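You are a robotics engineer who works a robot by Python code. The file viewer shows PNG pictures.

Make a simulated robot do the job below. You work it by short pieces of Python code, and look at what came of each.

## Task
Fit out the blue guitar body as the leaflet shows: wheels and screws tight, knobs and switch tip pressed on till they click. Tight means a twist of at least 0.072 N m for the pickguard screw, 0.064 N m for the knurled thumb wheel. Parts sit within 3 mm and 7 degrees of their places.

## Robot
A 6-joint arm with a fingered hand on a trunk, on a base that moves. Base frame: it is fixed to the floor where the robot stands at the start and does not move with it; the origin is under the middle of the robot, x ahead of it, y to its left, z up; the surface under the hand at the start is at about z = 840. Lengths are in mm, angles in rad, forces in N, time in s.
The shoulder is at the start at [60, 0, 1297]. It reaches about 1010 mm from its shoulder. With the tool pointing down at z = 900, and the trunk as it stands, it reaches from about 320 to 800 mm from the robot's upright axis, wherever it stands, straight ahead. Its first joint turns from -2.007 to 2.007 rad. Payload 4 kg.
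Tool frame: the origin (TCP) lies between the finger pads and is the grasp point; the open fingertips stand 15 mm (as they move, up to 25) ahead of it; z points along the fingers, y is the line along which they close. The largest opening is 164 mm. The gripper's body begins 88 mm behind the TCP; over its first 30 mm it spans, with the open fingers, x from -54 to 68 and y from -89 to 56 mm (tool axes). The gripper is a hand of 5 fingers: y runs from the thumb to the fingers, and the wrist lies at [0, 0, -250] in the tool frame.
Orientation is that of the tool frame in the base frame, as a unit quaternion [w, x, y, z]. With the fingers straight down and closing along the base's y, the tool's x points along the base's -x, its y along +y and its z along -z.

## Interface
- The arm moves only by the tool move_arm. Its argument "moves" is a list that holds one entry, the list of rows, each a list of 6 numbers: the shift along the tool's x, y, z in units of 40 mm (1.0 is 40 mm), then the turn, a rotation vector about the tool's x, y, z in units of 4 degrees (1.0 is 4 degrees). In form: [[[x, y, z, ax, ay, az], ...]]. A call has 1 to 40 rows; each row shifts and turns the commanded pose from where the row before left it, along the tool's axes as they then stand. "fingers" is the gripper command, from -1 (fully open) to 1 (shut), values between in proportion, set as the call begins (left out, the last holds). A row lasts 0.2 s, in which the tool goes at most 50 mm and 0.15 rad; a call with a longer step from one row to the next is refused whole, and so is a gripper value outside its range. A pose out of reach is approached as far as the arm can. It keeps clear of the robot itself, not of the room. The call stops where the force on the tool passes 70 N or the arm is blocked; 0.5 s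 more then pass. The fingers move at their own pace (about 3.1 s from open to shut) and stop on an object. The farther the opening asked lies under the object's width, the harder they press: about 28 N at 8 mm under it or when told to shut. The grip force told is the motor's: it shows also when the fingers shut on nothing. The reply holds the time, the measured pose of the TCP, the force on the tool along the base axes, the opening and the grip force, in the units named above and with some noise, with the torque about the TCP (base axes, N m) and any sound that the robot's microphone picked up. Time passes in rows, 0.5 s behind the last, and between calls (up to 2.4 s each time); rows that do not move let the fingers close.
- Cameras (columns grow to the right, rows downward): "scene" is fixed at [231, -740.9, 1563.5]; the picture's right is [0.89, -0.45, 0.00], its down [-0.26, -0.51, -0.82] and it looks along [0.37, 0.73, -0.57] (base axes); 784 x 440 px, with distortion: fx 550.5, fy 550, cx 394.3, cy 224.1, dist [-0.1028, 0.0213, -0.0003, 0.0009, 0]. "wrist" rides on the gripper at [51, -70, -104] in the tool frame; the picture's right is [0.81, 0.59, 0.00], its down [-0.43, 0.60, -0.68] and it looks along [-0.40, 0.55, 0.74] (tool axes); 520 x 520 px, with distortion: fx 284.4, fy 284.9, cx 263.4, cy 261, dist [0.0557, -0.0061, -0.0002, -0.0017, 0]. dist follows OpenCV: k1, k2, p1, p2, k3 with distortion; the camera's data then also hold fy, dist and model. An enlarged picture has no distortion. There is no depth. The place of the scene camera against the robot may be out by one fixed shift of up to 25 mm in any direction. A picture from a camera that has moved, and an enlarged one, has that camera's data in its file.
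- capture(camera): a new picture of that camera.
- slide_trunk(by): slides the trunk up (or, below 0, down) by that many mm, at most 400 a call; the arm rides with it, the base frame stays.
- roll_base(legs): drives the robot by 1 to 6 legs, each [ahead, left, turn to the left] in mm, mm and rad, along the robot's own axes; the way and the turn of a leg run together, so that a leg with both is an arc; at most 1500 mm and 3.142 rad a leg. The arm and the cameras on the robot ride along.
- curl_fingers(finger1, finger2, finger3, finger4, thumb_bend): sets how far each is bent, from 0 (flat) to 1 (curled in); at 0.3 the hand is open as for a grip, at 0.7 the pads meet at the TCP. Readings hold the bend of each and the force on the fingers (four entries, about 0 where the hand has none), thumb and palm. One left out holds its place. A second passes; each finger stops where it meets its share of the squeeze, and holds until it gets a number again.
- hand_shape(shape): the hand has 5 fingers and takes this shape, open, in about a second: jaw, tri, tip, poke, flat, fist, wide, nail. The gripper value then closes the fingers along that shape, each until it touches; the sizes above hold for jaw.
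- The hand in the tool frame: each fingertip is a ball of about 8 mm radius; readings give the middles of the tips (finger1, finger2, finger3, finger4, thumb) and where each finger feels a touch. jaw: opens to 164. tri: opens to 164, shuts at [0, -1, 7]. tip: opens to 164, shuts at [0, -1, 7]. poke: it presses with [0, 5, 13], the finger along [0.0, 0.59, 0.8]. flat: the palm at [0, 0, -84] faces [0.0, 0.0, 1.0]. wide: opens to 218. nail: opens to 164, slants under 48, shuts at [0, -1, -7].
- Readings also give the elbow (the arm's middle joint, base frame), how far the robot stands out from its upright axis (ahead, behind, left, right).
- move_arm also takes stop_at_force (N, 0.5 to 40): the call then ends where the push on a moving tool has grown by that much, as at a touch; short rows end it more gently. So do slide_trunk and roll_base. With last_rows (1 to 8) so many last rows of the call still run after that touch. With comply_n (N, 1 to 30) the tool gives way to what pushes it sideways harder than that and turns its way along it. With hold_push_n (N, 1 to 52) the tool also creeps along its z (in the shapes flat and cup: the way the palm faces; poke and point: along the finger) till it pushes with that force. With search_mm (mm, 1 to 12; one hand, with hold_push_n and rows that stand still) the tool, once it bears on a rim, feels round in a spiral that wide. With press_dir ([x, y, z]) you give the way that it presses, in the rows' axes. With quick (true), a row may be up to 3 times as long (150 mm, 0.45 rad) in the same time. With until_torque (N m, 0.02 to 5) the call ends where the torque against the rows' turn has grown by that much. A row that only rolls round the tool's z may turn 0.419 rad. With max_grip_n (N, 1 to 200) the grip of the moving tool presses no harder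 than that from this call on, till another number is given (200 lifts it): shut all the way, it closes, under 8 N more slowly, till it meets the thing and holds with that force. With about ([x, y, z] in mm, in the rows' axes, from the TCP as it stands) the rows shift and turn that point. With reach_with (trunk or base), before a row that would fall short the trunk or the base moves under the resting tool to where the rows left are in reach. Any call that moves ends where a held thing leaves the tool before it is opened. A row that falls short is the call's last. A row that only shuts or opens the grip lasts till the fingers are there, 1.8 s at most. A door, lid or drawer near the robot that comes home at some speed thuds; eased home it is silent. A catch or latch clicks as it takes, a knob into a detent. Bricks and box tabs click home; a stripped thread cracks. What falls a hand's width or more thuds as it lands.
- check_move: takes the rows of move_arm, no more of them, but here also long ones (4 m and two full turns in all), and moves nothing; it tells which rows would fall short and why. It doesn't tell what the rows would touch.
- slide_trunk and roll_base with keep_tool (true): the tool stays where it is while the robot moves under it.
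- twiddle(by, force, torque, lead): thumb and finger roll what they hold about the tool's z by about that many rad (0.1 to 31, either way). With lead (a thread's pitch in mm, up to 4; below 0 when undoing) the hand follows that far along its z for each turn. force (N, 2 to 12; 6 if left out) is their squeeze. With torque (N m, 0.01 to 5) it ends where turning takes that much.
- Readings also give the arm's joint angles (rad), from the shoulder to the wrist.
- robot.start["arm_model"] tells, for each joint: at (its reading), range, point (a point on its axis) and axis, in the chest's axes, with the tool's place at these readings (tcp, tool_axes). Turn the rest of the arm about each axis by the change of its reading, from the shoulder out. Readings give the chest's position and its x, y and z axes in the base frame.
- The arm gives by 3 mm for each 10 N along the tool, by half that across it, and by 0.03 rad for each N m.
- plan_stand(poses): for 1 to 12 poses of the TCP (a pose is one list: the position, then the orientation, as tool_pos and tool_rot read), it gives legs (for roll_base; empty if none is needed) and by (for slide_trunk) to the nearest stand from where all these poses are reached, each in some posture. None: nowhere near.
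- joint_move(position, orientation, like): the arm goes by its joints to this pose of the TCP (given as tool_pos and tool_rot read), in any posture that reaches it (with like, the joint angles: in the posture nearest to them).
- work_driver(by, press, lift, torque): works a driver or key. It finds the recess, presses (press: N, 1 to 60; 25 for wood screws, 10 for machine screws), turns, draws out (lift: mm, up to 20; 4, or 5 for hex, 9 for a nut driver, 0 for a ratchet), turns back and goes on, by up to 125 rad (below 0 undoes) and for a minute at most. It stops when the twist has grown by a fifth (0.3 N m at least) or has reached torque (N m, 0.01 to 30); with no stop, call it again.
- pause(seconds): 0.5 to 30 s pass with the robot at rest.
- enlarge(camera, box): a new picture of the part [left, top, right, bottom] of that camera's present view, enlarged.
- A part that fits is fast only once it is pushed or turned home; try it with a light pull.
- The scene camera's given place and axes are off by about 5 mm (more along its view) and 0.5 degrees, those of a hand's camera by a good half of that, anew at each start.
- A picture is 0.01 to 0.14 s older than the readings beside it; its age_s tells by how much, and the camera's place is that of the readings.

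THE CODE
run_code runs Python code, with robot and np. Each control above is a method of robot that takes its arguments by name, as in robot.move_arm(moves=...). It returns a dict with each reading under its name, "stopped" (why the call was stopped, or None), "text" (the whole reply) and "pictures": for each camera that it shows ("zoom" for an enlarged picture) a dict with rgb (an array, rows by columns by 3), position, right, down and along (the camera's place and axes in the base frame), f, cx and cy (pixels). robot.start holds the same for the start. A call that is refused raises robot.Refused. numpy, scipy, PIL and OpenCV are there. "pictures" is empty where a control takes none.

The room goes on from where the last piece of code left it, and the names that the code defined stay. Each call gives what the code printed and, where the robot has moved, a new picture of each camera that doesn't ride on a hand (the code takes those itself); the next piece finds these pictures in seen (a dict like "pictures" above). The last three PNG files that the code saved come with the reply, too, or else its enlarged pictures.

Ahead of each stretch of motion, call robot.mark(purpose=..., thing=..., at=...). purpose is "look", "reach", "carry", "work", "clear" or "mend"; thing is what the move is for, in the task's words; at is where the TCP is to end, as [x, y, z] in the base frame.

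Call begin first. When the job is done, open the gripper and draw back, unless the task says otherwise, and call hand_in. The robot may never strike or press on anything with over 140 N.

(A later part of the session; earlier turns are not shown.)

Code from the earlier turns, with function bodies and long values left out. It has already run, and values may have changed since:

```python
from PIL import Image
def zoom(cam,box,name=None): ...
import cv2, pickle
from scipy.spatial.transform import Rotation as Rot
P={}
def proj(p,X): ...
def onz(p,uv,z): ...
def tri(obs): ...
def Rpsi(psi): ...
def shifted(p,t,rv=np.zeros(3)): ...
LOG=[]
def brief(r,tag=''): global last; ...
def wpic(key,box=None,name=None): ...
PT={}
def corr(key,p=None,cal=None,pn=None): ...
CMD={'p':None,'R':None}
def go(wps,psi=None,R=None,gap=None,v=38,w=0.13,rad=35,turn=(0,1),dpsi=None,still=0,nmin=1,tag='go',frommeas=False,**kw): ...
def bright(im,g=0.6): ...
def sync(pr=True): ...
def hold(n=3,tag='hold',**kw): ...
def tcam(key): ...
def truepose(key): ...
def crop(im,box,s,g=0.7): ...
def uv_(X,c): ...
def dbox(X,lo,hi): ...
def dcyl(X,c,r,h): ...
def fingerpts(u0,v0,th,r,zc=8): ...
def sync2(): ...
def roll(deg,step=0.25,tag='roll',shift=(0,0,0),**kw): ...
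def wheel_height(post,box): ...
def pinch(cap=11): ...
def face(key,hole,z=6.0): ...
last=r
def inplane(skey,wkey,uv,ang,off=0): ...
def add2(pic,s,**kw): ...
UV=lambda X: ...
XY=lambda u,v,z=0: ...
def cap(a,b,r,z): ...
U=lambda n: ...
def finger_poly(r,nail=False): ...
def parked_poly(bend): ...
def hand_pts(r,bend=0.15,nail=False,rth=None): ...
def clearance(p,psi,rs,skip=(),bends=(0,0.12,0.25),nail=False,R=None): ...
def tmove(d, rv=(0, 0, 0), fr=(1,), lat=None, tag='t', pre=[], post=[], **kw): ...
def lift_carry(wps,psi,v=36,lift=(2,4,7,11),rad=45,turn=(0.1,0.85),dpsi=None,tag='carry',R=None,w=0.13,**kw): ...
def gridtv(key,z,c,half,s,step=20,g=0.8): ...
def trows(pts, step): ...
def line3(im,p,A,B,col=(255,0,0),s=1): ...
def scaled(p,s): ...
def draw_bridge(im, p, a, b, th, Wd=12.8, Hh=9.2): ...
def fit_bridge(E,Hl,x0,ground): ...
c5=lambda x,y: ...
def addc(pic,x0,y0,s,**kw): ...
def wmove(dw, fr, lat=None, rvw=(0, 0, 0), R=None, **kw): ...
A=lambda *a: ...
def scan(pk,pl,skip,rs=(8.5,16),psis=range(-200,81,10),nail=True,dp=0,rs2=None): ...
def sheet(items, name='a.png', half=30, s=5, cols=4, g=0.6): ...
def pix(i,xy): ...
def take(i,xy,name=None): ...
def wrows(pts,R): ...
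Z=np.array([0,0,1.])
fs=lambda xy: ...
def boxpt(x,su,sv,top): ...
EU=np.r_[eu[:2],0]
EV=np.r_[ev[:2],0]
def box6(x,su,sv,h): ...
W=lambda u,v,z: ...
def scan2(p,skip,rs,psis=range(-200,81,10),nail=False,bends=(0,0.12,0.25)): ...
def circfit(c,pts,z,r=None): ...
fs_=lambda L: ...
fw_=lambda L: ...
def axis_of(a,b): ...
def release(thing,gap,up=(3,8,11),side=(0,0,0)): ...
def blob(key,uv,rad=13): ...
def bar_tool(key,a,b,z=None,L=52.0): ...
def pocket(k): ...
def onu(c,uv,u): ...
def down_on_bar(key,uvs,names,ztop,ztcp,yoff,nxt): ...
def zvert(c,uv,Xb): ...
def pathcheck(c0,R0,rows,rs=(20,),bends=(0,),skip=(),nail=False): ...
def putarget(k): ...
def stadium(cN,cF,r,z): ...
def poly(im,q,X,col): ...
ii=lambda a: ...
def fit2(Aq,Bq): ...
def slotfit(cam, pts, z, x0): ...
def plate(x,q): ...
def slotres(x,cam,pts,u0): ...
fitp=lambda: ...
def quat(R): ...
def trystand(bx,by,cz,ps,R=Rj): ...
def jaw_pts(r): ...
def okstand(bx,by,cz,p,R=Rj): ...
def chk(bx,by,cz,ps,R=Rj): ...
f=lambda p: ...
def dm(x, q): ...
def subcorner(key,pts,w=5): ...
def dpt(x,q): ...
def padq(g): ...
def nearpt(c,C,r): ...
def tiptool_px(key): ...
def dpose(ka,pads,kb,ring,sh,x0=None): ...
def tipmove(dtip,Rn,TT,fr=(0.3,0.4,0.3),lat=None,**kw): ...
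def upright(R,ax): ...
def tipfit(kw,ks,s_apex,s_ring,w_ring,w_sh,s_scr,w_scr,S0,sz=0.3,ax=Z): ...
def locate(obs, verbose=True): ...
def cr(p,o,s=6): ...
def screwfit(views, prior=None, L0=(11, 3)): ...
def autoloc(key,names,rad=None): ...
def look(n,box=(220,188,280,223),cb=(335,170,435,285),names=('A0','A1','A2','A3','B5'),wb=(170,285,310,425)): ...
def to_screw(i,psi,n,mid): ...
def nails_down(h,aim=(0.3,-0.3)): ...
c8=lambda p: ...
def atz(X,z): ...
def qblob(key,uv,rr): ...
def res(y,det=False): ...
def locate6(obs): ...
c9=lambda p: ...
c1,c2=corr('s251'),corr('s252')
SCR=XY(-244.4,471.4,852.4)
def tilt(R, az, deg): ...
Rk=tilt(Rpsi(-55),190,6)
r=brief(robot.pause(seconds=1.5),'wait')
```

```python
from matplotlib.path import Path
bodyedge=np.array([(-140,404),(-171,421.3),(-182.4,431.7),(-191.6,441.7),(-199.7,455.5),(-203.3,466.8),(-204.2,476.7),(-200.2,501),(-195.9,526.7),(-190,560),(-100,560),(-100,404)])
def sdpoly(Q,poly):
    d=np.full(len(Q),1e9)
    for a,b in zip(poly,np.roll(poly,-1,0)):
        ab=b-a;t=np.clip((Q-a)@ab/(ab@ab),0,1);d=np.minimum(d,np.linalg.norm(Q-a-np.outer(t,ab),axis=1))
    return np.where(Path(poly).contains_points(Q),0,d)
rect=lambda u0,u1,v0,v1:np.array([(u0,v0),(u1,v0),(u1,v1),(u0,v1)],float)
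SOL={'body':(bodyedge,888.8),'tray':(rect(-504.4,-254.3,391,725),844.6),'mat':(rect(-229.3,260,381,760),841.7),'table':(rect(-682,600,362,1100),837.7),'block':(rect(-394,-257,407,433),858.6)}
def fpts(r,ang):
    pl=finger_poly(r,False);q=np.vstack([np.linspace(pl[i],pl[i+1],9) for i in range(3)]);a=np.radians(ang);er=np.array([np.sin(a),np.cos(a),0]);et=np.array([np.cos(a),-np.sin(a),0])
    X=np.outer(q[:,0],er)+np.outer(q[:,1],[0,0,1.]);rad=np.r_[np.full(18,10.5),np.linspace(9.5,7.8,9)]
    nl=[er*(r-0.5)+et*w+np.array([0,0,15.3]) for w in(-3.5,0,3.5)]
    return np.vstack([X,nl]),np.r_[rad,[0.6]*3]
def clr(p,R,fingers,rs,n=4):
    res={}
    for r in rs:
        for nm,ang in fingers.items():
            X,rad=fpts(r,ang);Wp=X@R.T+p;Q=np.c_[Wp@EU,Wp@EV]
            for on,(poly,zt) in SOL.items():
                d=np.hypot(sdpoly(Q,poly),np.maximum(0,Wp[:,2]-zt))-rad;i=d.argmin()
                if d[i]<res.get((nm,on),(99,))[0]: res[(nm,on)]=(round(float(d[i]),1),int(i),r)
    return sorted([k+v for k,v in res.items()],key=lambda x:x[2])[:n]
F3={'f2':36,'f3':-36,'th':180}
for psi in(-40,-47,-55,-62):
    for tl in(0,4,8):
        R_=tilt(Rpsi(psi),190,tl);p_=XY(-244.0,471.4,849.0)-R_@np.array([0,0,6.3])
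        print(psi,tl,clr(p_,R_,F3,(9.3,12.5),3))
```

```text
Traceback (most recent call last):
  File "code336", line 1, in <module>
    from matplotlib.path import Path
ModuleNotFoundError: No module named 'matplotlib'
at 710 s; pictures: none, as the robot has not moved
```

```python
bodyedge=np.array([(-140,404),(-171,421.3),(-182.4,431.7),(-191.6,441.7),(-199.7,455.5),(-203.3,466.8),(-204.2,476.7),(-200.2,501),(-195.9,526.7),(-190,560),(-100,560),(-100,404)])
def sdpoly(Q,poly):
    c=poly.astype(np.float32).reshape(-1,1,2);return np.array([max(0,-cv2.pointPolygonTest(c,(float(a),float(b)),True)) for a,b in Q])
rect=lambda u0,u1,v0,v1:np.array([(u0,v0),(u1,v0),(u1,v1),(u0,v1)],float)
SOL={'body':(bodyedge,888.8),'tray':(rect(-504.4,-254.3,391,725),844.6),'mat':(rect(-229.3,260,381,760),841.7),'table':(rect(-682,600,362,1100),837.7),'block':(rect(-394,-257,407,433),858.6)}
def fpts(r,ang):
    pl=finger_poly(r,False);q=np.vstack([np.linspace(pl[i],pl[i+1],9) for i in range(3)]);a=np.radians(ang);er=np.array([np.sin(a),np.cos(a),0]);et=np.array([np.cos(a),-np.sin(a),0])
    X=np.outer(q[:,0],er)+np.outer(q[:,1],[0,0,1.]);rad=np.r_[np.full(18,10.5),np.linspace(9.5,7.8,9)]
    nl=[er*(r-0.5)+et*w+np.array([0,0,15.3]) for w in(-3.5,0,3.5)]
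    return np.vstack([X,nl]),np.r_[rad,[0.6]*3]
def clr(p,R,fingers,rs,n=4):
    res={}
    for r in rs:
        for nm,ang in fingers.items():
            X,rad=fpts(r,ang);Wp=X@R.T+p;Q=np.c_[Wp@EU,Wp@EV]
            for on,(poly,zt) in SOL.items():
                d=np.hypot(sdpoly(Q,poly),np.maximum(0,Wp[:,2]-zt))-rad;i=d.argmin()
                if d[i]<res.get((nm,on),(99,))[0]: res[(nm,on)]=(round(float(d[i]),1),int(i),r)
    return sorted([k+v for k,v in res.items()],key=lambda x:x[2])[:n]
F3={'f2':36,'f3':-36,'th':180}
for psi in(-40,-47,-55,-62):
    for tl in(0,4,8):
        R_=tilt(Rpsi(psi),190,tl);p_=XY(-244.0,471.4,849.0)-R_@np.array([0,0,6.3])
        print(psi,tl,clr(p_,R_,F3,(9.3,12.5),3))
```

```text
-40 0 [('f2', 'body', -6.8, 10, 12.5), ('th', 'tray', -1.2, 26, 12.5), ('f2', 'mat', 0.2, 26, 12.5)]
-40 4 [('f2', 'body', -3.3, 11, 12.5), ('th', 'tray', -1.5, 26, 12.5), ('f2', 'mat', 1.0, 26, 12.5)]
-40 8 [('th', 'tray', -1.7, 26, 12.5), ('th', 'table', 0.4, 29, 12.5), ('f2', 'body', 0.5, 11, 12.5)]
-47 0 [('f2', 'body', -4.1, 10, 12.5), ('f3', 'tray', -0.1, 26, 12.5), ('th', 'tray', -0.1, 26, 12.5)]
-47 4 [('th', 'tray', -0.3, 26, 12.5), ('f3', 'tray', -0.2, 26, 12.5), ('f2', 'body', -0.1, 10, 12.5)]
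-47 8 [('th', 'tray', -0.4, 26, 12.5), ('f3', 'tray', -0.2, 26, 12.5), ('th', 'table', 0.6, 29, 12.5)]
-55 0 [('f3', 'tray', -1.4, 26, 12.5), ('f2', 'body', 0.5, 10, 12.5), ('f2', 'mat', 1.3, 26, 12.5)]
-55 4 [('f3', 'tray', -1.6, 26, 12.5), ('th', 'table', 1.2, 29, 12.5), ('f3', 'table', 1.3, 27, 12.5)]
-55 8 [('f3', 'tray', -1.7, 26, 12.5), ('th', 'table', 0.8, 29, 12.5), ('f3', 'table', 0.9, 27, 12.5)]
-62 0 [('f3', 'tray', -2.3, 26, 12.5), ('f2', 'table', 1.7, 27, 12.5), ('f3', 'table', 1.7, 27, 12.5)]
-62 4 [('f3', 'tray', -2.6, 26, 12.5), ('f3', 'table', 1.2, 27, 12.5), ('th', 'table', 1.3, 29, 12.5)]
-62 8 [('f3', 'tray', -2.8, 26, 12.5), ('f3', 'table', 0.7, 27, 12.5), ('th', 'table', 0.9, 29, 12.5)]
at 710 s; pictures: none, as the robot has not moved
```

```python
Rk=tilt(Rpsi(-48),190,6);PK=XY(-243.8,471.4,849.2)-Rk@np.array([0,0,6.3])
r=brief(robot.curl_fingers(finger2=0.678,finger3=0.678,thumb_bend=0.678),'curl');print(r['fingertips'],r['bend'])
r=go([PK+W(-3,0,35),PK+W(0,0,17)],R=Rk,v=16,rad=15,turn=(0,0.6),tag='over',max_grip_n=8);print(r['fingertips'],r['bend'])
wpic('w256',name='a.png');wpic('w256_a',(215,175,305,265),'c.png')
P['s256']=zoom('scene',(343,276,403,311),'b.png')
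```

```text
curl t 711.0 pos [531.2, -25.1, 931.4] psi -55.6 zaxis [-0.023, 0.102, -0.994] F [0.3, -0.2, 0.5] T [0.01, 0.01, 0.02] gap 47.6 grip 0.0 ff [0.0, 0.1, 0.0, 0.1, 0.0, 0.0] stopped None
    > mean force: [-0.25, -0.12, 0.14]
[[-21.3, 8.1, -50.3], [8.0, 11.2, 6.6], [-9.3, 11.3, 6.5], [15.0, 5.7, -27.1], [-0.3, -12.6, 4.5]] [1.0, 0.67, 0.66, 0.89, 0.69]
over t 712.6 pos [532.2, -20.1, 873.3] psi -48.5 zaxis [-0.023, 0.1, -0.995] F [0.4, -1.1, -0.8] T [0.0, 0.0, -0.02] gap 44.9 grip 0.1 ff [0.0, 0.1, 0.0, 0.1, 0.0, 0.0] stopped None
    > joints allow a turn about the tool's z of: [4.363, -1.745]
    err [1.72 1.35 0.83]
[[-21.2, 7.2, -51.0], [8.0, 11.2, 6.6], [-9.3, 11.3, 6.5], [15.9, 3.8, -24.4], [0.2, -9.3, 3.1]] [1.0, 0.67, 0.66, 0.89, 0.68]
at 713 s; pictures: scene, a.png, c.png, b.png
```

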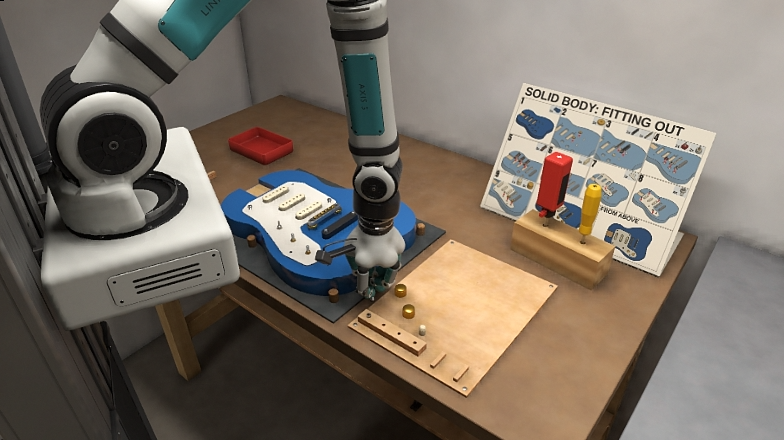

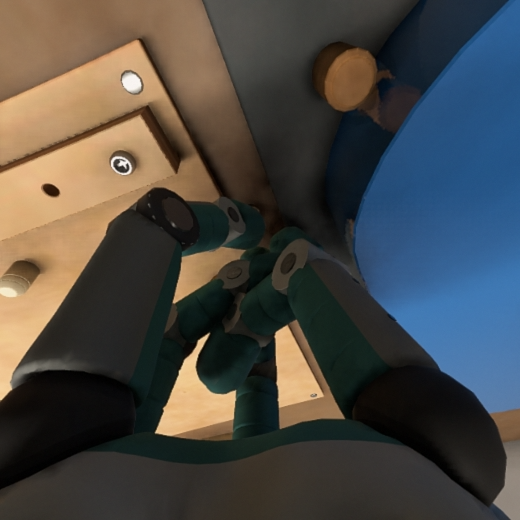

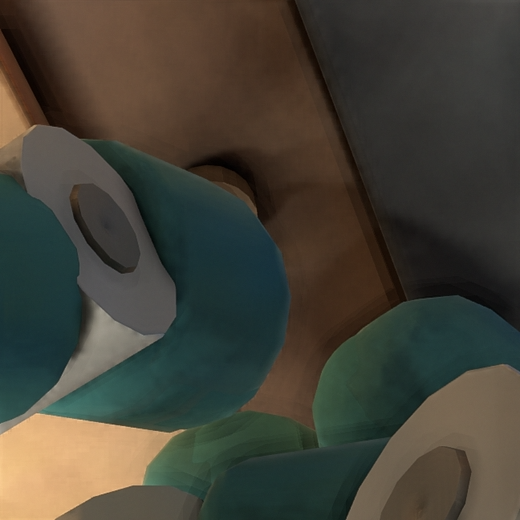

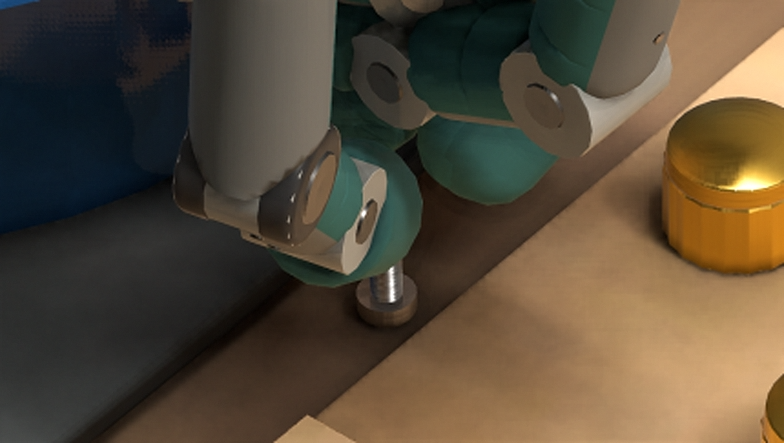

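```python
r=brief(robot.curl_fingers(thumb_bend=0.658),'thumb');print(r['fingertips'],r['bend'])
wpic('w257_b',(30,60,190,220),'a.png');wpic('w257_a',(225,185,285,245));Image.fromarray(bright(P['w257_a']['rgb'],0.55)).save('c.png')
P['s257']=zoom('scene',(343,276,403,311),'b.png')
print(proj(corr('w257_b'),PT['sc1']),proj(corr('w257_b'),np.r_[PT['sc2'][:2],858.6]),proj(corr('w257_a'),SCR),proj(corr('w257_a'),SCR-[0,0,10.3]))
```

```text
thumb t 713.5 pos [532.1, -20.1, 873.4] psi -48.6 zaxis [-0.023, 0.1, -0.995] F [-0.2, 0.1, 0.0] T [0.02, 0.02, -0.01] gap 47.2 grip 0.2 ff [0.0, 0.1, 0.0, 0.1, 0.1, 0.0] stopped None
    > mean force: [0.19, -0.01, -0.3]
[[-21.2, 7.2, -51.0], [8.0, 11.2, 6.6], [-9.3, 11.3, 6.5], [15.9, 3.8, -24.4], [-0.5, -13.3, 3.2]] [1.0, 0.67, 0.66, 0.89, 0.66]
[292.28 348.74] [ 70.04 427.03] [233.3  342.27] [222.64 250.29]
at 714 s; pictures: scene, a.png, c.png, b.png
```

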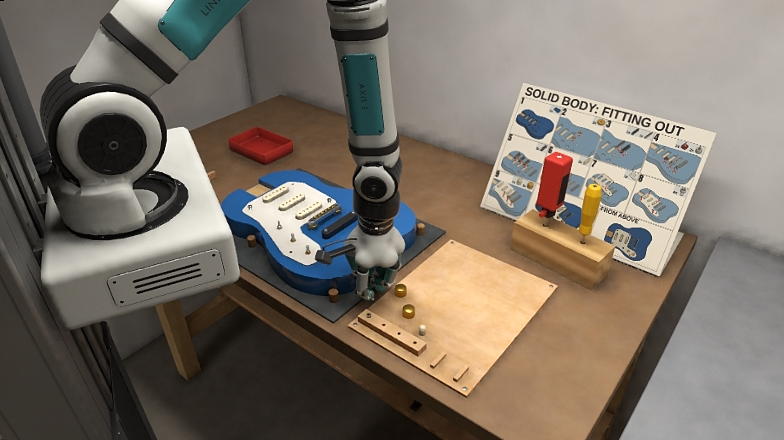

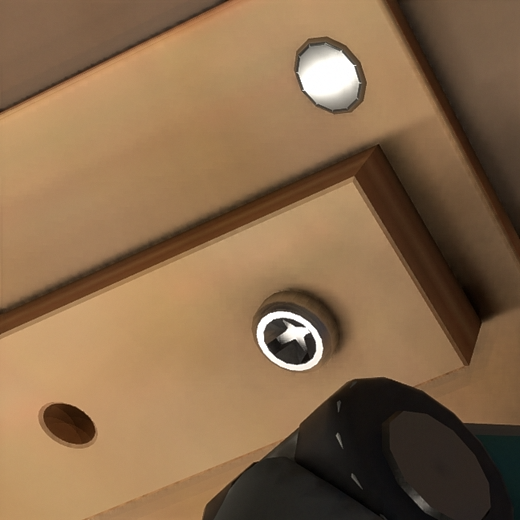

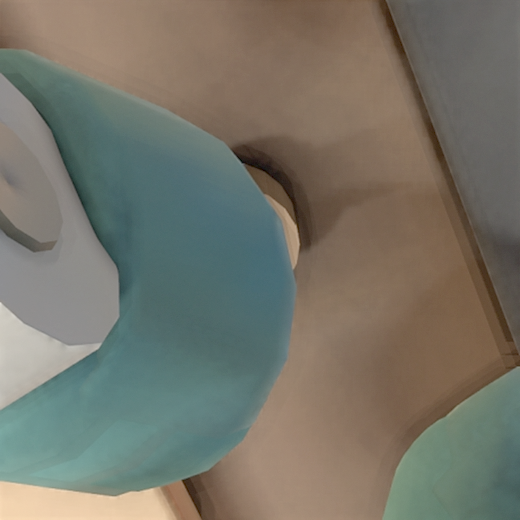

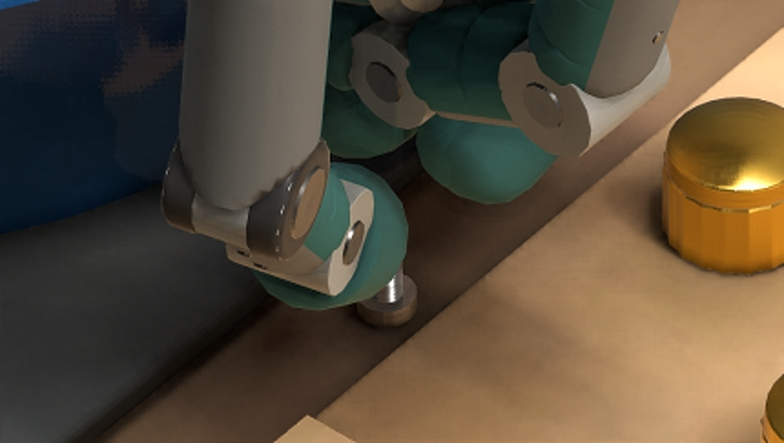

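```python
tp,tR=locate([('w257_b',(290,341),PT['sc1']),('w257_b',(67.5,424.5),np.r_[PT['sc2'][:2],858.6])])
_fp=finger_poly
def fpts(r,ang):
    pl=_fp(r,False).copy();zt=6.5
    if ang==180:
        zt=3.5 if r<16 else 3.5+(r-16)*0.4;zt=min(zt,6.5);pl[3,1]=zt;pl[2]=pl[3]+[16,-19];pl[1]+=[1,-1]
    q=np.vstack([np.linspace(pl[i],pl[i+1],9) for i in range(3)]);a=np.radians(ang);er=np.array([np.sin(a),np.cos(a),0]);et=np.array([np.cos(a),-np.sin(a),0])
    X=np.outer(q[:,0],er)+np.outer(q[:,1],[0,0,1.]);rad=np.r_[np.full(18,10.5),np.linspace(9.5,7.8,9)]
    nl=[er*(r-0.5)+et*w+np.array([0,0,zt+8.8]) for w in(-3.5,0,3.5)]
    return np.vstack([X,nl]),np.r_[rad,[0.6]*3]
CT=np.array([-0.4,0.2,5.2])
for psi in(-48,-52,-56):
    for t1,t2 in((6,4),(4,6),(3,8),(5,8)):
        R_=tilt(tilt(Rpsi(psi),190,t1),25.1-psi+180,t2);p_=XY(-243.5,471.4,849.0)-R_@CT
        print(psi,t1,t2,[round(float((p_+R_@np.array(q))[2]),1) for q in((5.4,7.5,6.5),(-5.4,7.5,6.5),(0,-9.2,3.3))],clr(p_,R_,F3,(9.3,13.5),4))
```

```text
true TCP [-243.91  472.31  871.41] shift [ 0.77  0.   -0.19] res 0.67
-48 6 4 [849.1, 848.1, 849.8] [('f2', 'mat', -0.3, 29, 13.5), ('f3', 'tray', -0.0, 26, 13.5), ('f3', 'table', 0.6, 27, 9.3), ('th', 'tray', 0.6, 26, 13.5)]
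-48 4 6 [849.1, 848.4, 849.6] [('f2', 'mat', -0.1, 29, 13.5), ('f3', 'tray', 0.2, 26, 13.5), ('th', 'block', 0.4, 17, 13.5), ('th', 'tray', 0.5, 26, 13.5)]
-48 3 8 [849.2, 848.7, 849.4] [('th', 'block', -0.5, 16, 13.5), ('f2', 'mat', -0.1, 29, 13.5), ('th', 'tray', 0.3, 26, 13.5), ('f2', 'body', 0.4, 11, 13.5)]
-48 5 8 [849.5, 848.6, 849.2] [('th', 'block', -1.2, 16, 13.5), ('f2', 'mat', -0.4, 29, 13.5), ('th', 'tray', 0.2, 26, 13.5), ('f3', 'tray', 0.4, 26, 13.5)]
-52 6 4 [849.1, 848.0, 849.9] [('f3', 'tray', -0.8, 26, 13.5), ('f2', 'mat', 0.1, 29, 13.5), ('f3', 'table', 0.5, 27, 9.3), ('th', 'tray', 1.4, 26, 13.5)]
-52 4 6 [849.0, 848.4, 849.7] [('f3', 'tray', -0.6, 26, 13.5), ('f2', 'mat', 0.3, 29, 13.5), ('f3', 'table', 0.9, 27, 9.3), ('th', 'block', 1.0, 17, 13.5)]
-52 3 8 [849.2, 848.6, 849.4] [('f3', 'tray', -0.4, 26, 13.5), ('th', 'block', 0.2, 16, 13.5), ('f2', 'mat', 0.4, 29, 13.5), ('th', 'tray', 1.1, 26, 13.5)]
-52 5 8 [849.4, 848.6, 849.3] [('th', 'block', -0.6, 16, 13.5), ('f3', 'tray', -0.4, 26, 13.5), ('f2', 'mat', 0.1, 29, 13.5), ('f3', 'table', 1.0, 27, 9.3)]
-56 6 4 [849.0, 848.0, 849.9] [('f3', 'tray', -1.6, 26, 13.5), ('f2', 'mat', 0.5, 29, 13.5), ('f3', 'table', 0.5, 27, 9.3), ('f2', 'table', 1.9, 27, 9.3)]
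-56 4 6 [849.0, 848.3, 849.7] [('f3', 'tray', -1.3, 26, 13.5), ('f2', 'mat', 0.8, 29, 13.5), ('f3', 'table', 0.8, 27, 9.3), ('th', 'table', 1.8, 29, 13.5)]
-56 3 8 [849.1, 848.6, 849.4] [('f3', 'tray', -1.0, 26, 13.5), ('f2', 'mat', 0.9, 29, 13.5), ('f3', 'table', 1.1, 27, 9.3), ('th', 'block', 1.3, 17, 13.5)]
-56 5 8 [849.4, 848.5, 849.3] [('f3', 'tray', -1.1, 26, 13.5), ('f2', 'mat', 0.6, 29, 13.5), ('th', 'block', 0.6, 16, 13.5), ('f3', 'table', 1.0, 27, 9.3)]
at 714 s; pictures: none, as the robot has not moved
```

```python
Rk=tilt(tilt(Rpsi(-50),190,4),255,6);PK=XY(-243.5,471.4,849.0)-Rk@CT
d=(PK+Rk@CT+5*Z)-(tp+tR@CT);print(UV(d))
r=tipmove(d,Rk,CT,fr=(0.05,0.15,0.35,0.3,0.15),lat=(0.5,0.5),tag='down');print(r['fingertips'])
wpic('w258_b',(30,60,190,220),'a.png');wpic('w258_a',(225,195,295,265));Image.fromarray(bright(P['w258_a']['rgb'],0.55)).save('c.png')
P['s258']=zoom('scene',(343,276,403,311),'b.png')
print(proj(corr('w258_b'),PT['sc1']),proj(corr('w258_b'),np.r_[PT['sc2'][:2],858.6]),proj(corr('w258_a'),SCR),proj(corr('w258_a'),SCR-[0,0,10.3]))
```

```text
[  0.21  -1.32 -12.21]
down t 715.0 pos [529.9, -21.3, 861.3] psi -50.0 zaxis [0.059, 0.142, -0.988] F [0.0, -0.2, 0.0] T [-0.01, 0.0, -0.02] gap 46.7 grip 0.2 ff [0.0, 0.0, 0.0, 0.0, 0.0, 0.0] stopped None
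    > joints allow a turn about the tool's z of: [5.585, -0.524]
[[-21.2, 7.2, -51.0], [8.0, 11.2, 6.6], [-9.3, 11.3, 6.5], [15.9, 3.8, -24.4], [-0.3, -15.6, 2.1]]
[260.79 436.  ] [ 26.44 517.37] [208.21 317.42] [192.97 220.41]
at 715 s; pictures: scene, a.png, c.png, b.png
```

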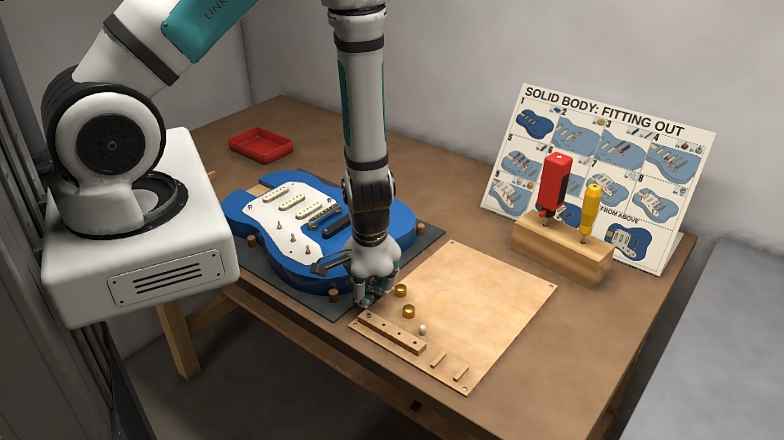

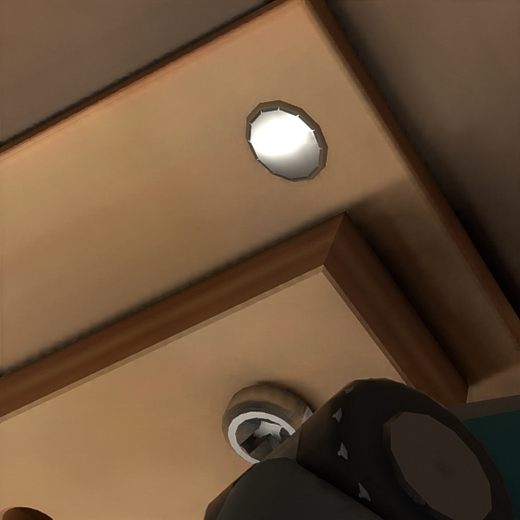

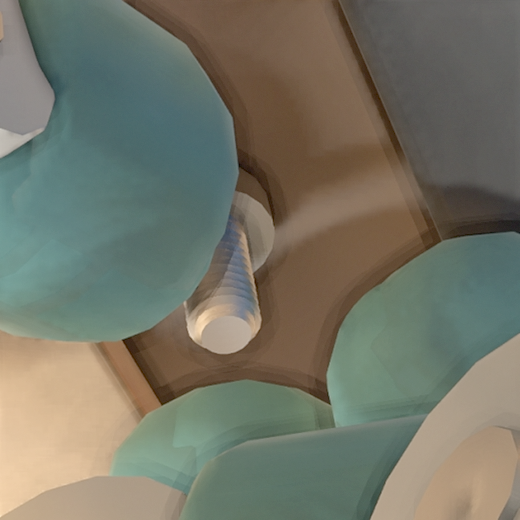

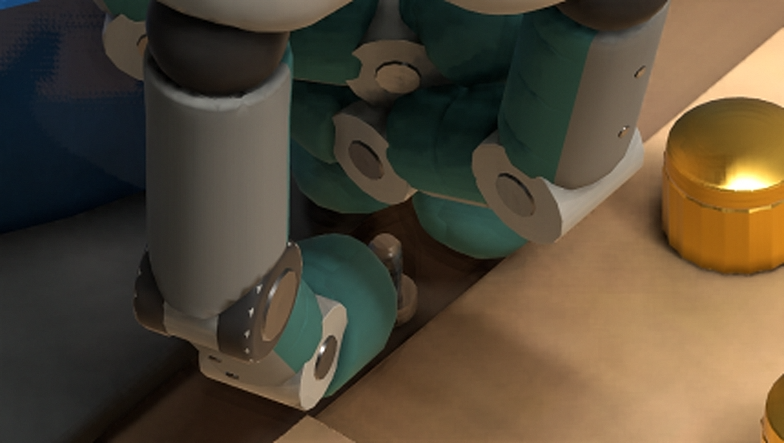

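```python
tp,tR=locate([('w258_b',(263,437),PT['sc1'])])
sh=tp-truepose('w258_a')[0]
X,e=tri([(shifted(corr('w258_a'),sh,np.zeros(3)),np.array((225,334.))),(corr('s258'),np.array((386,243.)))])[:2];print(UV(X),e,'in tool',tR.T@(X-tp));SCR=X
for q in last['fingertips']: print(UV(tp+tR@np.array(q)))
def fpts(r,ang):
    pl=_fp(r,False).copy();zt=6.0
    if ang==180:
        zt=2.3;pl[3,1]=zt;pl[2]=pl[3]+[17,-18];pl[1]+=[1,-1]
    else: pl[3,1]=zt
    q=np.vstack([np.linspace(pl[i],pl[i+1],9) for i in range(3)]);a=np.radians(ang);er=np.array([np.sin(a),np.cos(a),0]);et=np.array([np.cos(a),-np.sin(a),0])
    X=np.outer(q[:,0],er)+np.outer(q[:,1],[0,0,1.]);rad=np.r_[np.full(18,10.5),np.linspace(9.5,7.8,9)]
    nl=[er*(r-0.5)+et*w+np.array([0,0,zt+8.8]) for w in(-3.5,0,3.5)]
    return np.vstack([X,nl]),np.r_[rad,[0.6]*3]
CT=np.array([-0.4,-0.5,4.2]);S2=UV(SCR)
for psi in(-52,-58,-64):
    for t1,t2 in((3,8),(0,12),(2,12),(0,15)):
        R_=tilt(tilt(Rpsi(psi),190,t1),25.1-psi+180,t2)
        for zc in np.arange(848,853,0.25):
            p_=XY(S2[0]+0.8,S2[1],zc)-R_@CT;c_=clr(p_,R_,F3,(9.3,14),2)
            if c_[0][2]>-0.3: break
        print(psi,t1,t2,zc,[round(float((p_+R_@np.array(q))[2]),1) for q in((5.4,7.5,6),(-5.4,7.5,6),(0,-9.2,2.3))],c_)
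```

```text
true TCP [-243.23  469.71  861.43] shift [-0.12 -0.19 -0.01] res 0.01
[-243.98  472.18  852.4 ] [0.7 0.7] in tool [-2.    0.94  9.13]
[-266.93  476.46  911.37]
[-232.    479.04  856.97]
[-248.62  483.74  855.91]
[-229.44  466.34  887.14]
[-247.29  455.1   857.21]
-52 3 8 850.5 [850.3, 849.8, 851.0] [('f2', 'mat', -0.2, 29, 14), ('f3', 'tray', 0.6, 26, 14)]
-52 0 12 851.0 [850.9, 850.9, 851.0] [('th', 'block', -0.1, 16, 14), ('f2', 'mat', 0.4, 29, 14)]
-52 2 12 852.0 [852.2, 851.9, 851.9] [('th', 'block', -0.1, 17, 14), ('f2', 'mat', 1.8, 29, 14)]
-52 0 15 852.75 [853.1, 853.1, 852.3] [('th', 'block', -0.5, 16, 14), ('f2', 'body', 2.0, 12, 14)]
-58 3 8 850.75 [850.5, 850.0, 851.3] [('f3', 'tray', -0.2, 26, 14), ('f2', 'mat', 0.6, 29, 14)]
-58 0 12 849.75 [849.7, 849.7, 849.8] [('f3', 'tray', -0.2, 26, 14), ('f2', 'mat', 0.8, 29, 14)]
-58 2 12 850.0 [850.2, 849.8, 850.0] [('f3', 'tray', -0.1, 26, 14), ('f2', 'mat', 0.5, 29, 14)]
-58 0 15 849.25 [849.6, 849.6, 848.8] [('f3', 'tray', -0.2, 26, 14), ('th', 'block', 0.2, 16, 14)]
-64 3 8 851.75 [851.5, 850.9, 852.4] [('f3', 'tray', -0.2, 26, 14), ('f2', 'mat', 1.9, 29, 14)]
-64 0 12 850.75 [850.7, 850.7, 850.8] [('f3', 'tray', -0.1, 26, 14), ('f2', 'mat', 2.0, 29, 14)]
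-64 2 12 851.0 [851.2, 850.8, 851.0] [('f3', 'tray', -0.0, 26, 14), ('f2', 'mat', 2.0, 29, 14)]
-64 0 15 850.0 [850.3, 850.3, 849.6] [('f3', 'tray', -0.2, 26, 14), ('th', 'table', 1.7, 27, 14)]
at 715 s; pictures: none, as the robot has not moved
```

```python
Rk=tilt(Rpsi(-58),263,14.5);CT=np.array([-0.5,-0.8,4.2])
d=XY(S2[0]+0.6,S2[1],853.3)-(tp+tR@CT);print(UV(d))
r=tipmove(d,Rk,CT,fr=(0.2,0.3,0.3,0.2),lat=(0.35,0.35,0.3),tag='lean')
r=brief(robot.curl_fingers(finger2=0.688,finger3=0.688),'narrow');print(r['fingertips'],r['bend'])
wpic('w259_b',(10,70,170,230),'a.png');wpic('w259_a',(225,195,295,265));Image.fromarray(bright(P['w259_a']['rgb'],0.55)).save('c.png')
P['s259']=zoom('scene',(343,276,403,311),'b.png')
print(proj(corr('w259_b'),PT['sc1']),proj(corr('w259_a'),SCR))
```

```text
[ 0.1   2.62 -3.83]
lean t 716.4 pos [533.7, -21.5, 860.3] psi -55.6 zaxis [0.152, 0.147, -0.977] F [0.0, -0.8, 0.5] T [0.0, -0.01, -0.01] gap 42.9 grip 0.0 ff [0.1, 0.0, 0.1, 0.0, 0.1, 0.0] stopped None
    > joints allow a turn about the tool's z of: [5.934, 0.0]
narrow t 717.4 pos [533.6, -21.5, 860.3] psi -55.6 zaxis [0.152, 0.147, -0.977] F [0.0, 0.6, 0.5] T [-0.01, -0.01, -0.01] gap 41.0 grip 0.1 ff [0.0, 0.0, 0.0, 0.0, 0.0, 0.0] stopped None
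    > mean force: [-0.19, -0.18, -0.13]
[[-21.2, 7.2, -51.0], [7.6, 10.1, 7.1], [-6.6, 10.5, 7.1], [15.9, 3.8, -24.4], [0.2, -11.6, -2.5]] [1.0, 0.68, 0.68, 0.89, 0.68]
[288.66 442.89] [221.52 281.74]
at 717 s; pictures: scene, a.png, c.png, b.png
```

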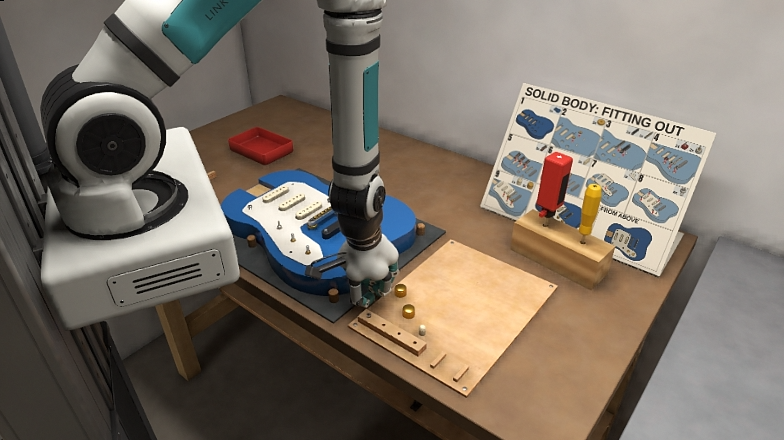

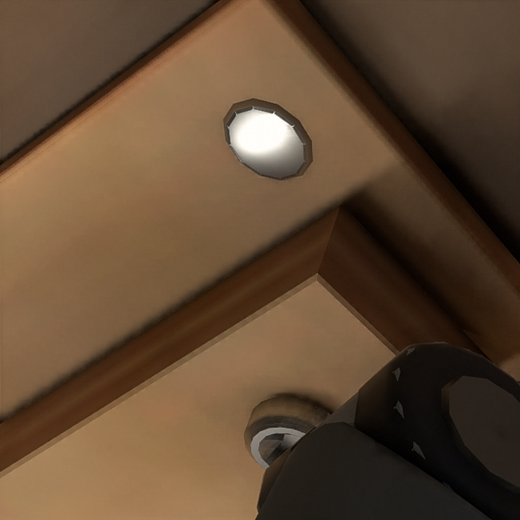

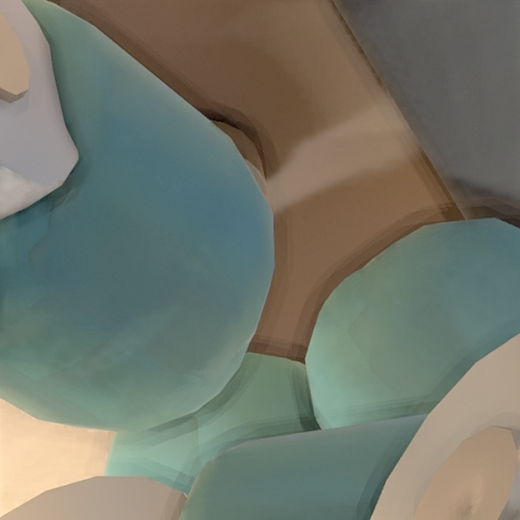

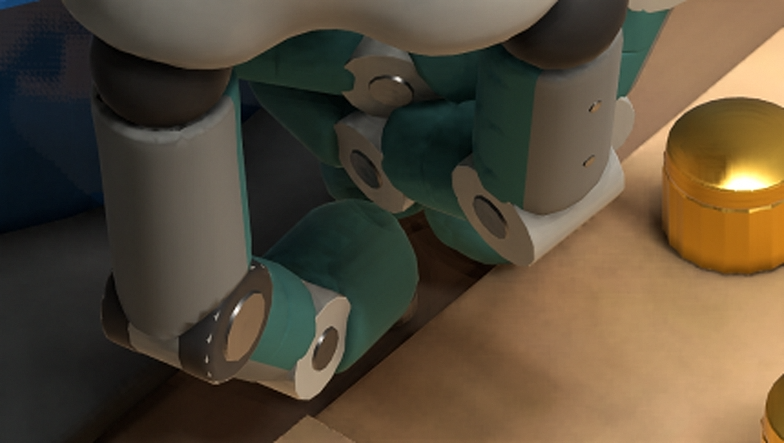

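```python
print(last['joint angles']);print([ (t,r_['fingertips'][4],r_['bend'][4],r_['finger_gap']) for t,r_ in LOG[-9:]])
r=brief(robot.pause(seconds=0.8),'wait');print(r['fingertips'],r['bend'],r['joint angles'])
P['s260']=zoom('scene',(343,276,403,311),'b.png');wpic('w260',name='a.png')
```

```text
[-0.12, 0.836, 0.0, 2.328, 2.548, 0.23, -3.032]
[('curl', [0.6, -15.1, -2.0], 0.63, 70.8), ('over', [-0.6, -23.6, 6.5], 0.62, 13.4), ('wait', [-0.6, -23.6, 6.5], 0.62, 50.3), ('curl', [-0.3, -12.6, 4.5], 0.69, 47.6), ('over', [0.2, -9.3, 3.1], 0.68, 44.9), ('thumb', [-0.5, -13.3, 3.2], 0.66, 47.2), ('down', [-0.3, -15.6, 2.1], 0.7, 46.7), ('lean', [0.2, -11.7, -1.7], 0.66, 42.9), ('narrow', [0.2, -11.6, -2.5], 0.68, 41.0)]
wait t 718.2 pos [533.6, -21.5, 860.3] psi -55.6 zaxis [0.152, 0.147, -0.977] F [0.2, -0.5, -0.1] T [0.02, -0.01, 0.03] gap 38.2 grip 0.0 ff [0.0, 0.0, 0.0, 0.1, 0.0, 0.0] stopped None
    > mean force: [0.04, 0.02, 0.02]
[[-21.2, 7.2, -51.0], [7.6, 10.1, 7.1], [-6.6, 10.5, 7.1], [15.9, 3.8, -24.4], [0.6, -8.6, -5.0]] [1.0, 0.68, 0.68, 0.89, 0.66] [-0.12, 0.836, 0.0, 2.328, 2.548, 0.23, -3.032]
at 718 s; pictures: scene, b.png, a.png
```

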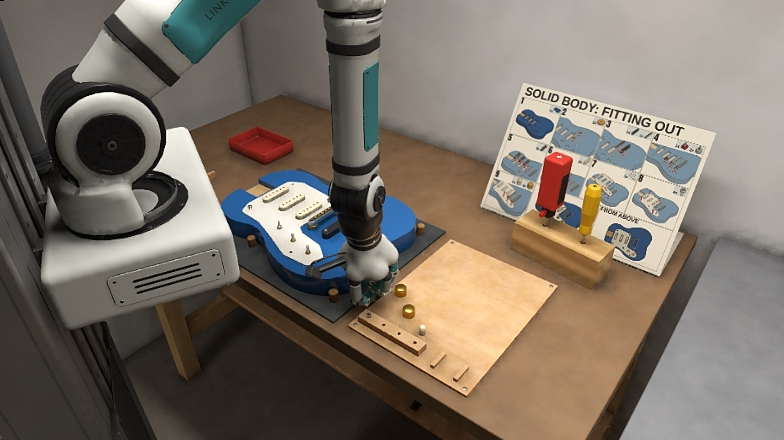

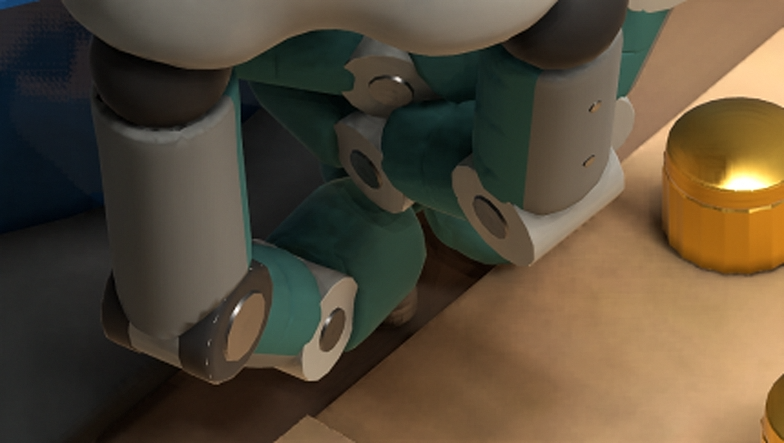

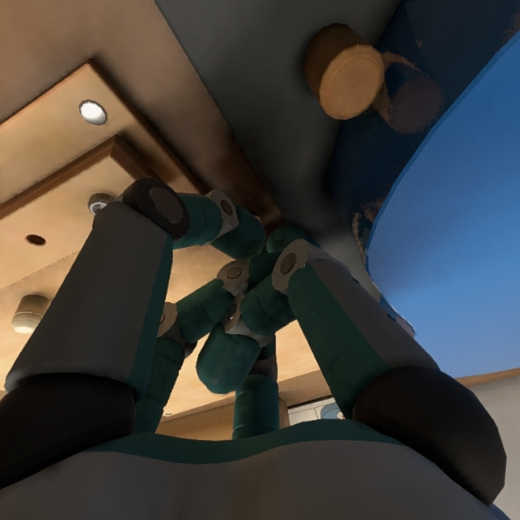

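```python
r=brief(robot.curl_fingers(finger4=0.85,finger1=0.97,thumb_bend=0.655),'reset');print(r['fingertips'],r['bend'])
Rk=tilt(Rpsi(-48),200,6);CT=np.array([0,-0.5,6.3])
tp,tR=truepose('w260')
d=XY(S2[0]+0.4,S2[1],854.5)-(tp+tR@CT);print(UV(d))
r=tipmove(d,Rk,CT,fr=(0.2,0.2,0.2,0.2,0.2),tag='unlean',max_grip_n=200);print(r['fingertips'],r['bend'],r['joint angles'])
wpic('w261_b',(30,60,190,220),'a.png');wpic('w261_a',(225,195,295,265));Image.fromarray(bright(P['w261_a']['rgb'],0.55)).save('c.png')
P['s261']=zoom('scene',(343,276,403,311),'b.png')
print(proj(corr('w261_b'),PT['sc1']),proj(corr('w261_a'),SCR))
```

```text
reset t 719.5 pos [533.6, -21.5, 860.3] psi -55.6 zaxis [0.152, 0.147, -0.977] F [0.1, 0.4, -0.3] T [0.02, -0.02, -0.02] gap 32.3 grip 0.0 ff [0.0, 0.0, 0.1, 0.0, 0.1, 0.0] stopped None
    > mean force: [0.07, -0.1, 0.01]
[[-19.9, 6.5, -45.4], [7.6, 10.1, 7.1], [-6.6, 10.5, 7.1], [12.8, 4.2, -17.7], [0.0, -10.3, -5.0]] [0.99, 0.68, 0.68, 0.84, 0.66]
[ 1.15 -2.4   0.73]
unlean t 721.1 pos [530.3, -20.8, 860.9] psi -48.2 zaxis [-0.016, 0.101, -0.995] F [1.1, 0.1, 0.2] T [0.0, -0.01, 0.02] gap 37.2 grip 0.0 ff [0.0, 0.1, 0.0, 0.1, 0.1, 0.0] stopped None
    > joints allow a turn about the tool's z of: [4.538, -1.571]
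[[-21.2, 6.8, -43.2], [7.6, 10.3, 6.5], [-6.6, 10.5, 7.1], [13.1, 2.7, -15.6], [0.7, -12.0, 0.4]] [0.98, 0.68, 0.68, 0.84, 0.66] [-0.141, 0.838, 0.0, 2.229, 0.948, 0.129, -1.532]
[251.6  398.15] [211.23 336.49]
at 721 s; pictures: scene, a.png, c.png, b.png
```

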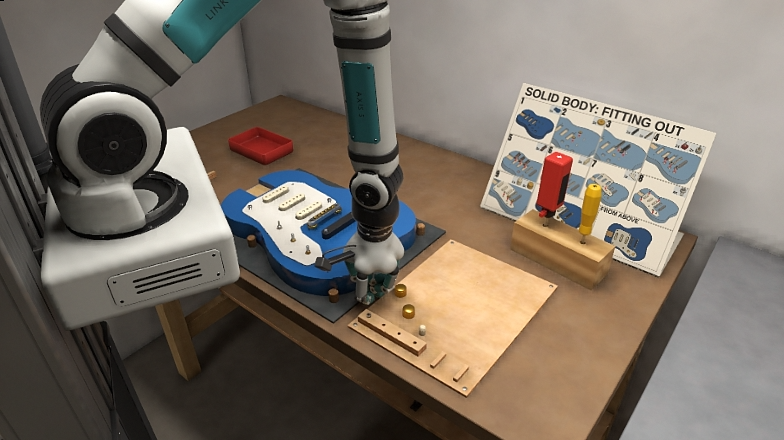

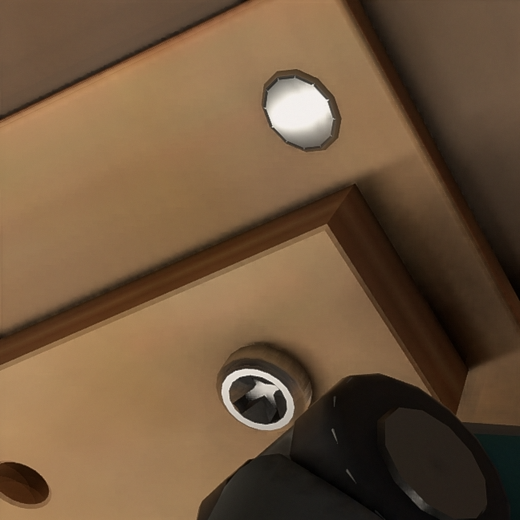

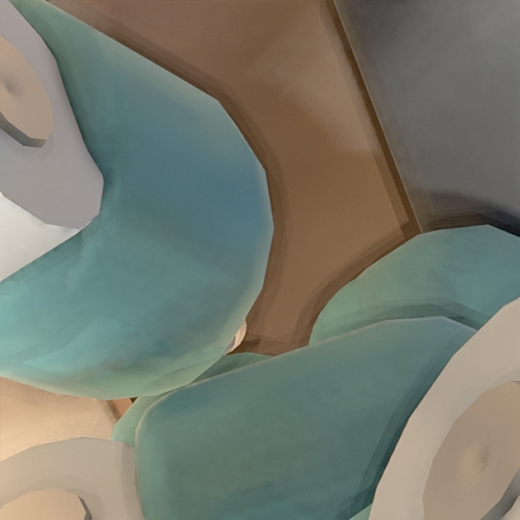

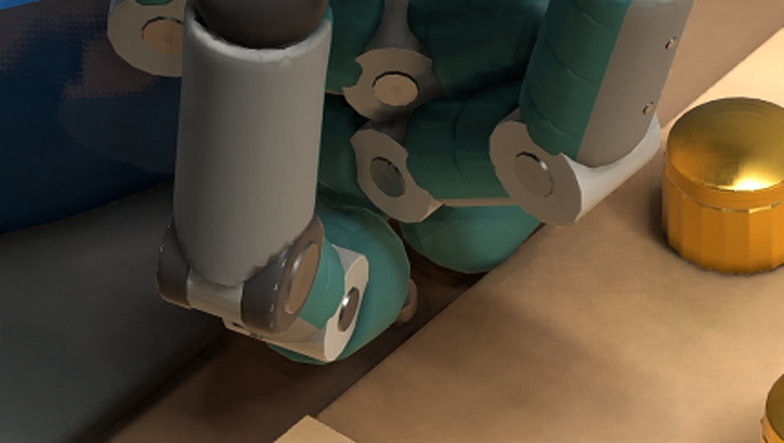

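```python
r=brief(robot.pause(seconds=1.2),'wait');print(r['fingertips'],r['bend'])
wpic('w262_a',(225,195,295,265));Image.fromarray(bright(P['w262_a']['rgb'],0.55)).save('c.png')
P['s262']=zoom('scene',(343,276,403,311),'b.png')
```

```text
wait t 722.3 pos [531.3, -19.7, 859.8] psi -48.2 zaxis [-0.016, 0.101, -0.995] F [0.1, 0.1, 0.3] T [0.01, -0.02, 0.01] gap 33.5 grip 0.1 ff [0.0, 0.1, 0.0, 0.1, 0.0, 0.0] stopped None
    > mean force: [0.19, 0.13, 0.4]
[[-21.2, 6.8, -43.2], [6.5, 10.5, 6.7], [-8.3, 10.4, 7.5], [13.1, 2.7, -15.6], [-0.1, -9.6, -2.7]] [0.98, 0.68, 0.68, 0.84, 0.68]
at 722 s; pictures: scene, c.png, b.png
```

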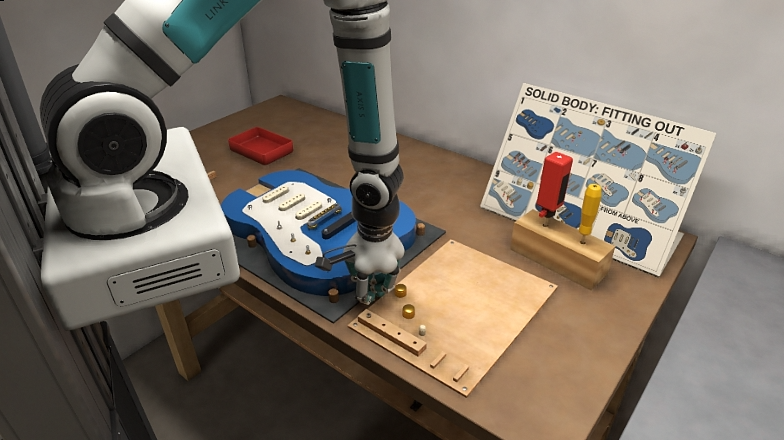

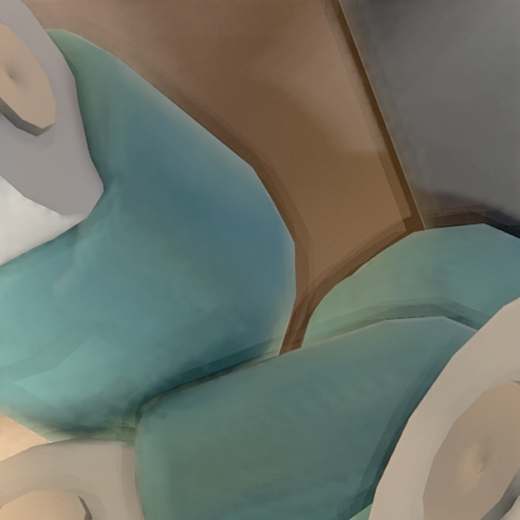

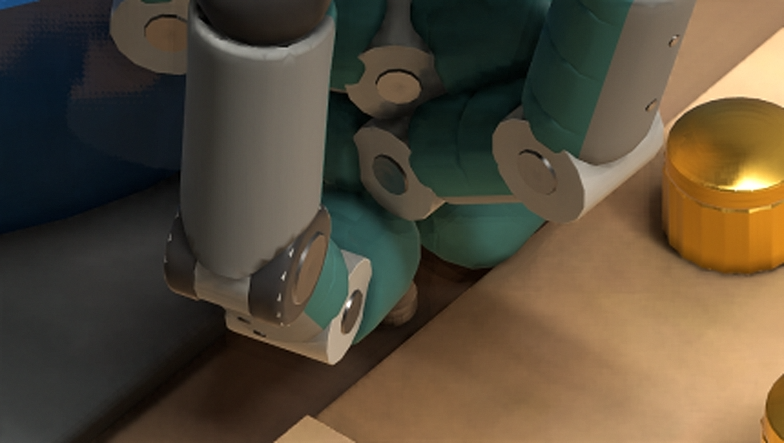

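```python
c0,R0=sync2()
r=go([c0+[0,0,62]],R=Rk,v=22,tag='up')
r=brief(robot.hand_shape(shape='jaw'),'shape');print(r['fingertips'])
r=hold(1,gap=9,tag='close');print(r['fingertips'],r['bend'])
```

```text
up t 723.7 pos [530.9, -20.6, 921.9] psi -47.9 zaxis [-0.013, 0.104, -0.994] F [0.2, -0.1, 0.0] T [0.02, 0.01, -0.02] gap 37.3 grip 0.1 ff [0.1, 0.1, 0.1, 0.0, 0.0, 0.1] stopped None
    > joints allow a turn about the tool's z of: [4.189, -1.92]
    err [-0.53 -0.68  0.43]
shape t 724.6 pos [531.0, -20.7, 921.8] psi -47.9 zaxis [-0.013, 0.104, -0.994] F [-0.6, 0.3, 0.3] T [0.0, 0.02, -0.03] gap 160.4 grip 0.0 ff [0.0, 0.1, 0.1, 0.0, 0.1, 0.0] stopped None
[[77.6, -24.8, 9.2], [51.4, 69.8, 7.9], [-51.1, 70.8, 7.7], [-80.4, -25.8, 8.7], [0.5, -87.3, 8.3]]
close t 727.9 pos [531.0, -20.7, 921.8] psi -47.9 zaxis [-0.013, 0.104, -0.994] F [-0.6, 0.0, 0.4] T [-0.02, -0.02, -0.05] gap 11.0 grip 0.1 ff [0.1, 0.0, 0.0, 0.0, 0.0, 0.0] stopped None
    > mean force: [0.12, 0.09, -0.09]
    > joints allow a turn about the tool's z of: [4.189, -1.92]
[[11.1, -3.5, 5.8], [6.7, 8.7, 6.7], [-7.0, 9.3, 5.7], [-11.0, -4.4, 6.1], [-0.1, -12.8, 6.2]] [0.69, 0.69, 0.69, 0.69, 0.67]
at 728 s; pictures: scene
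```

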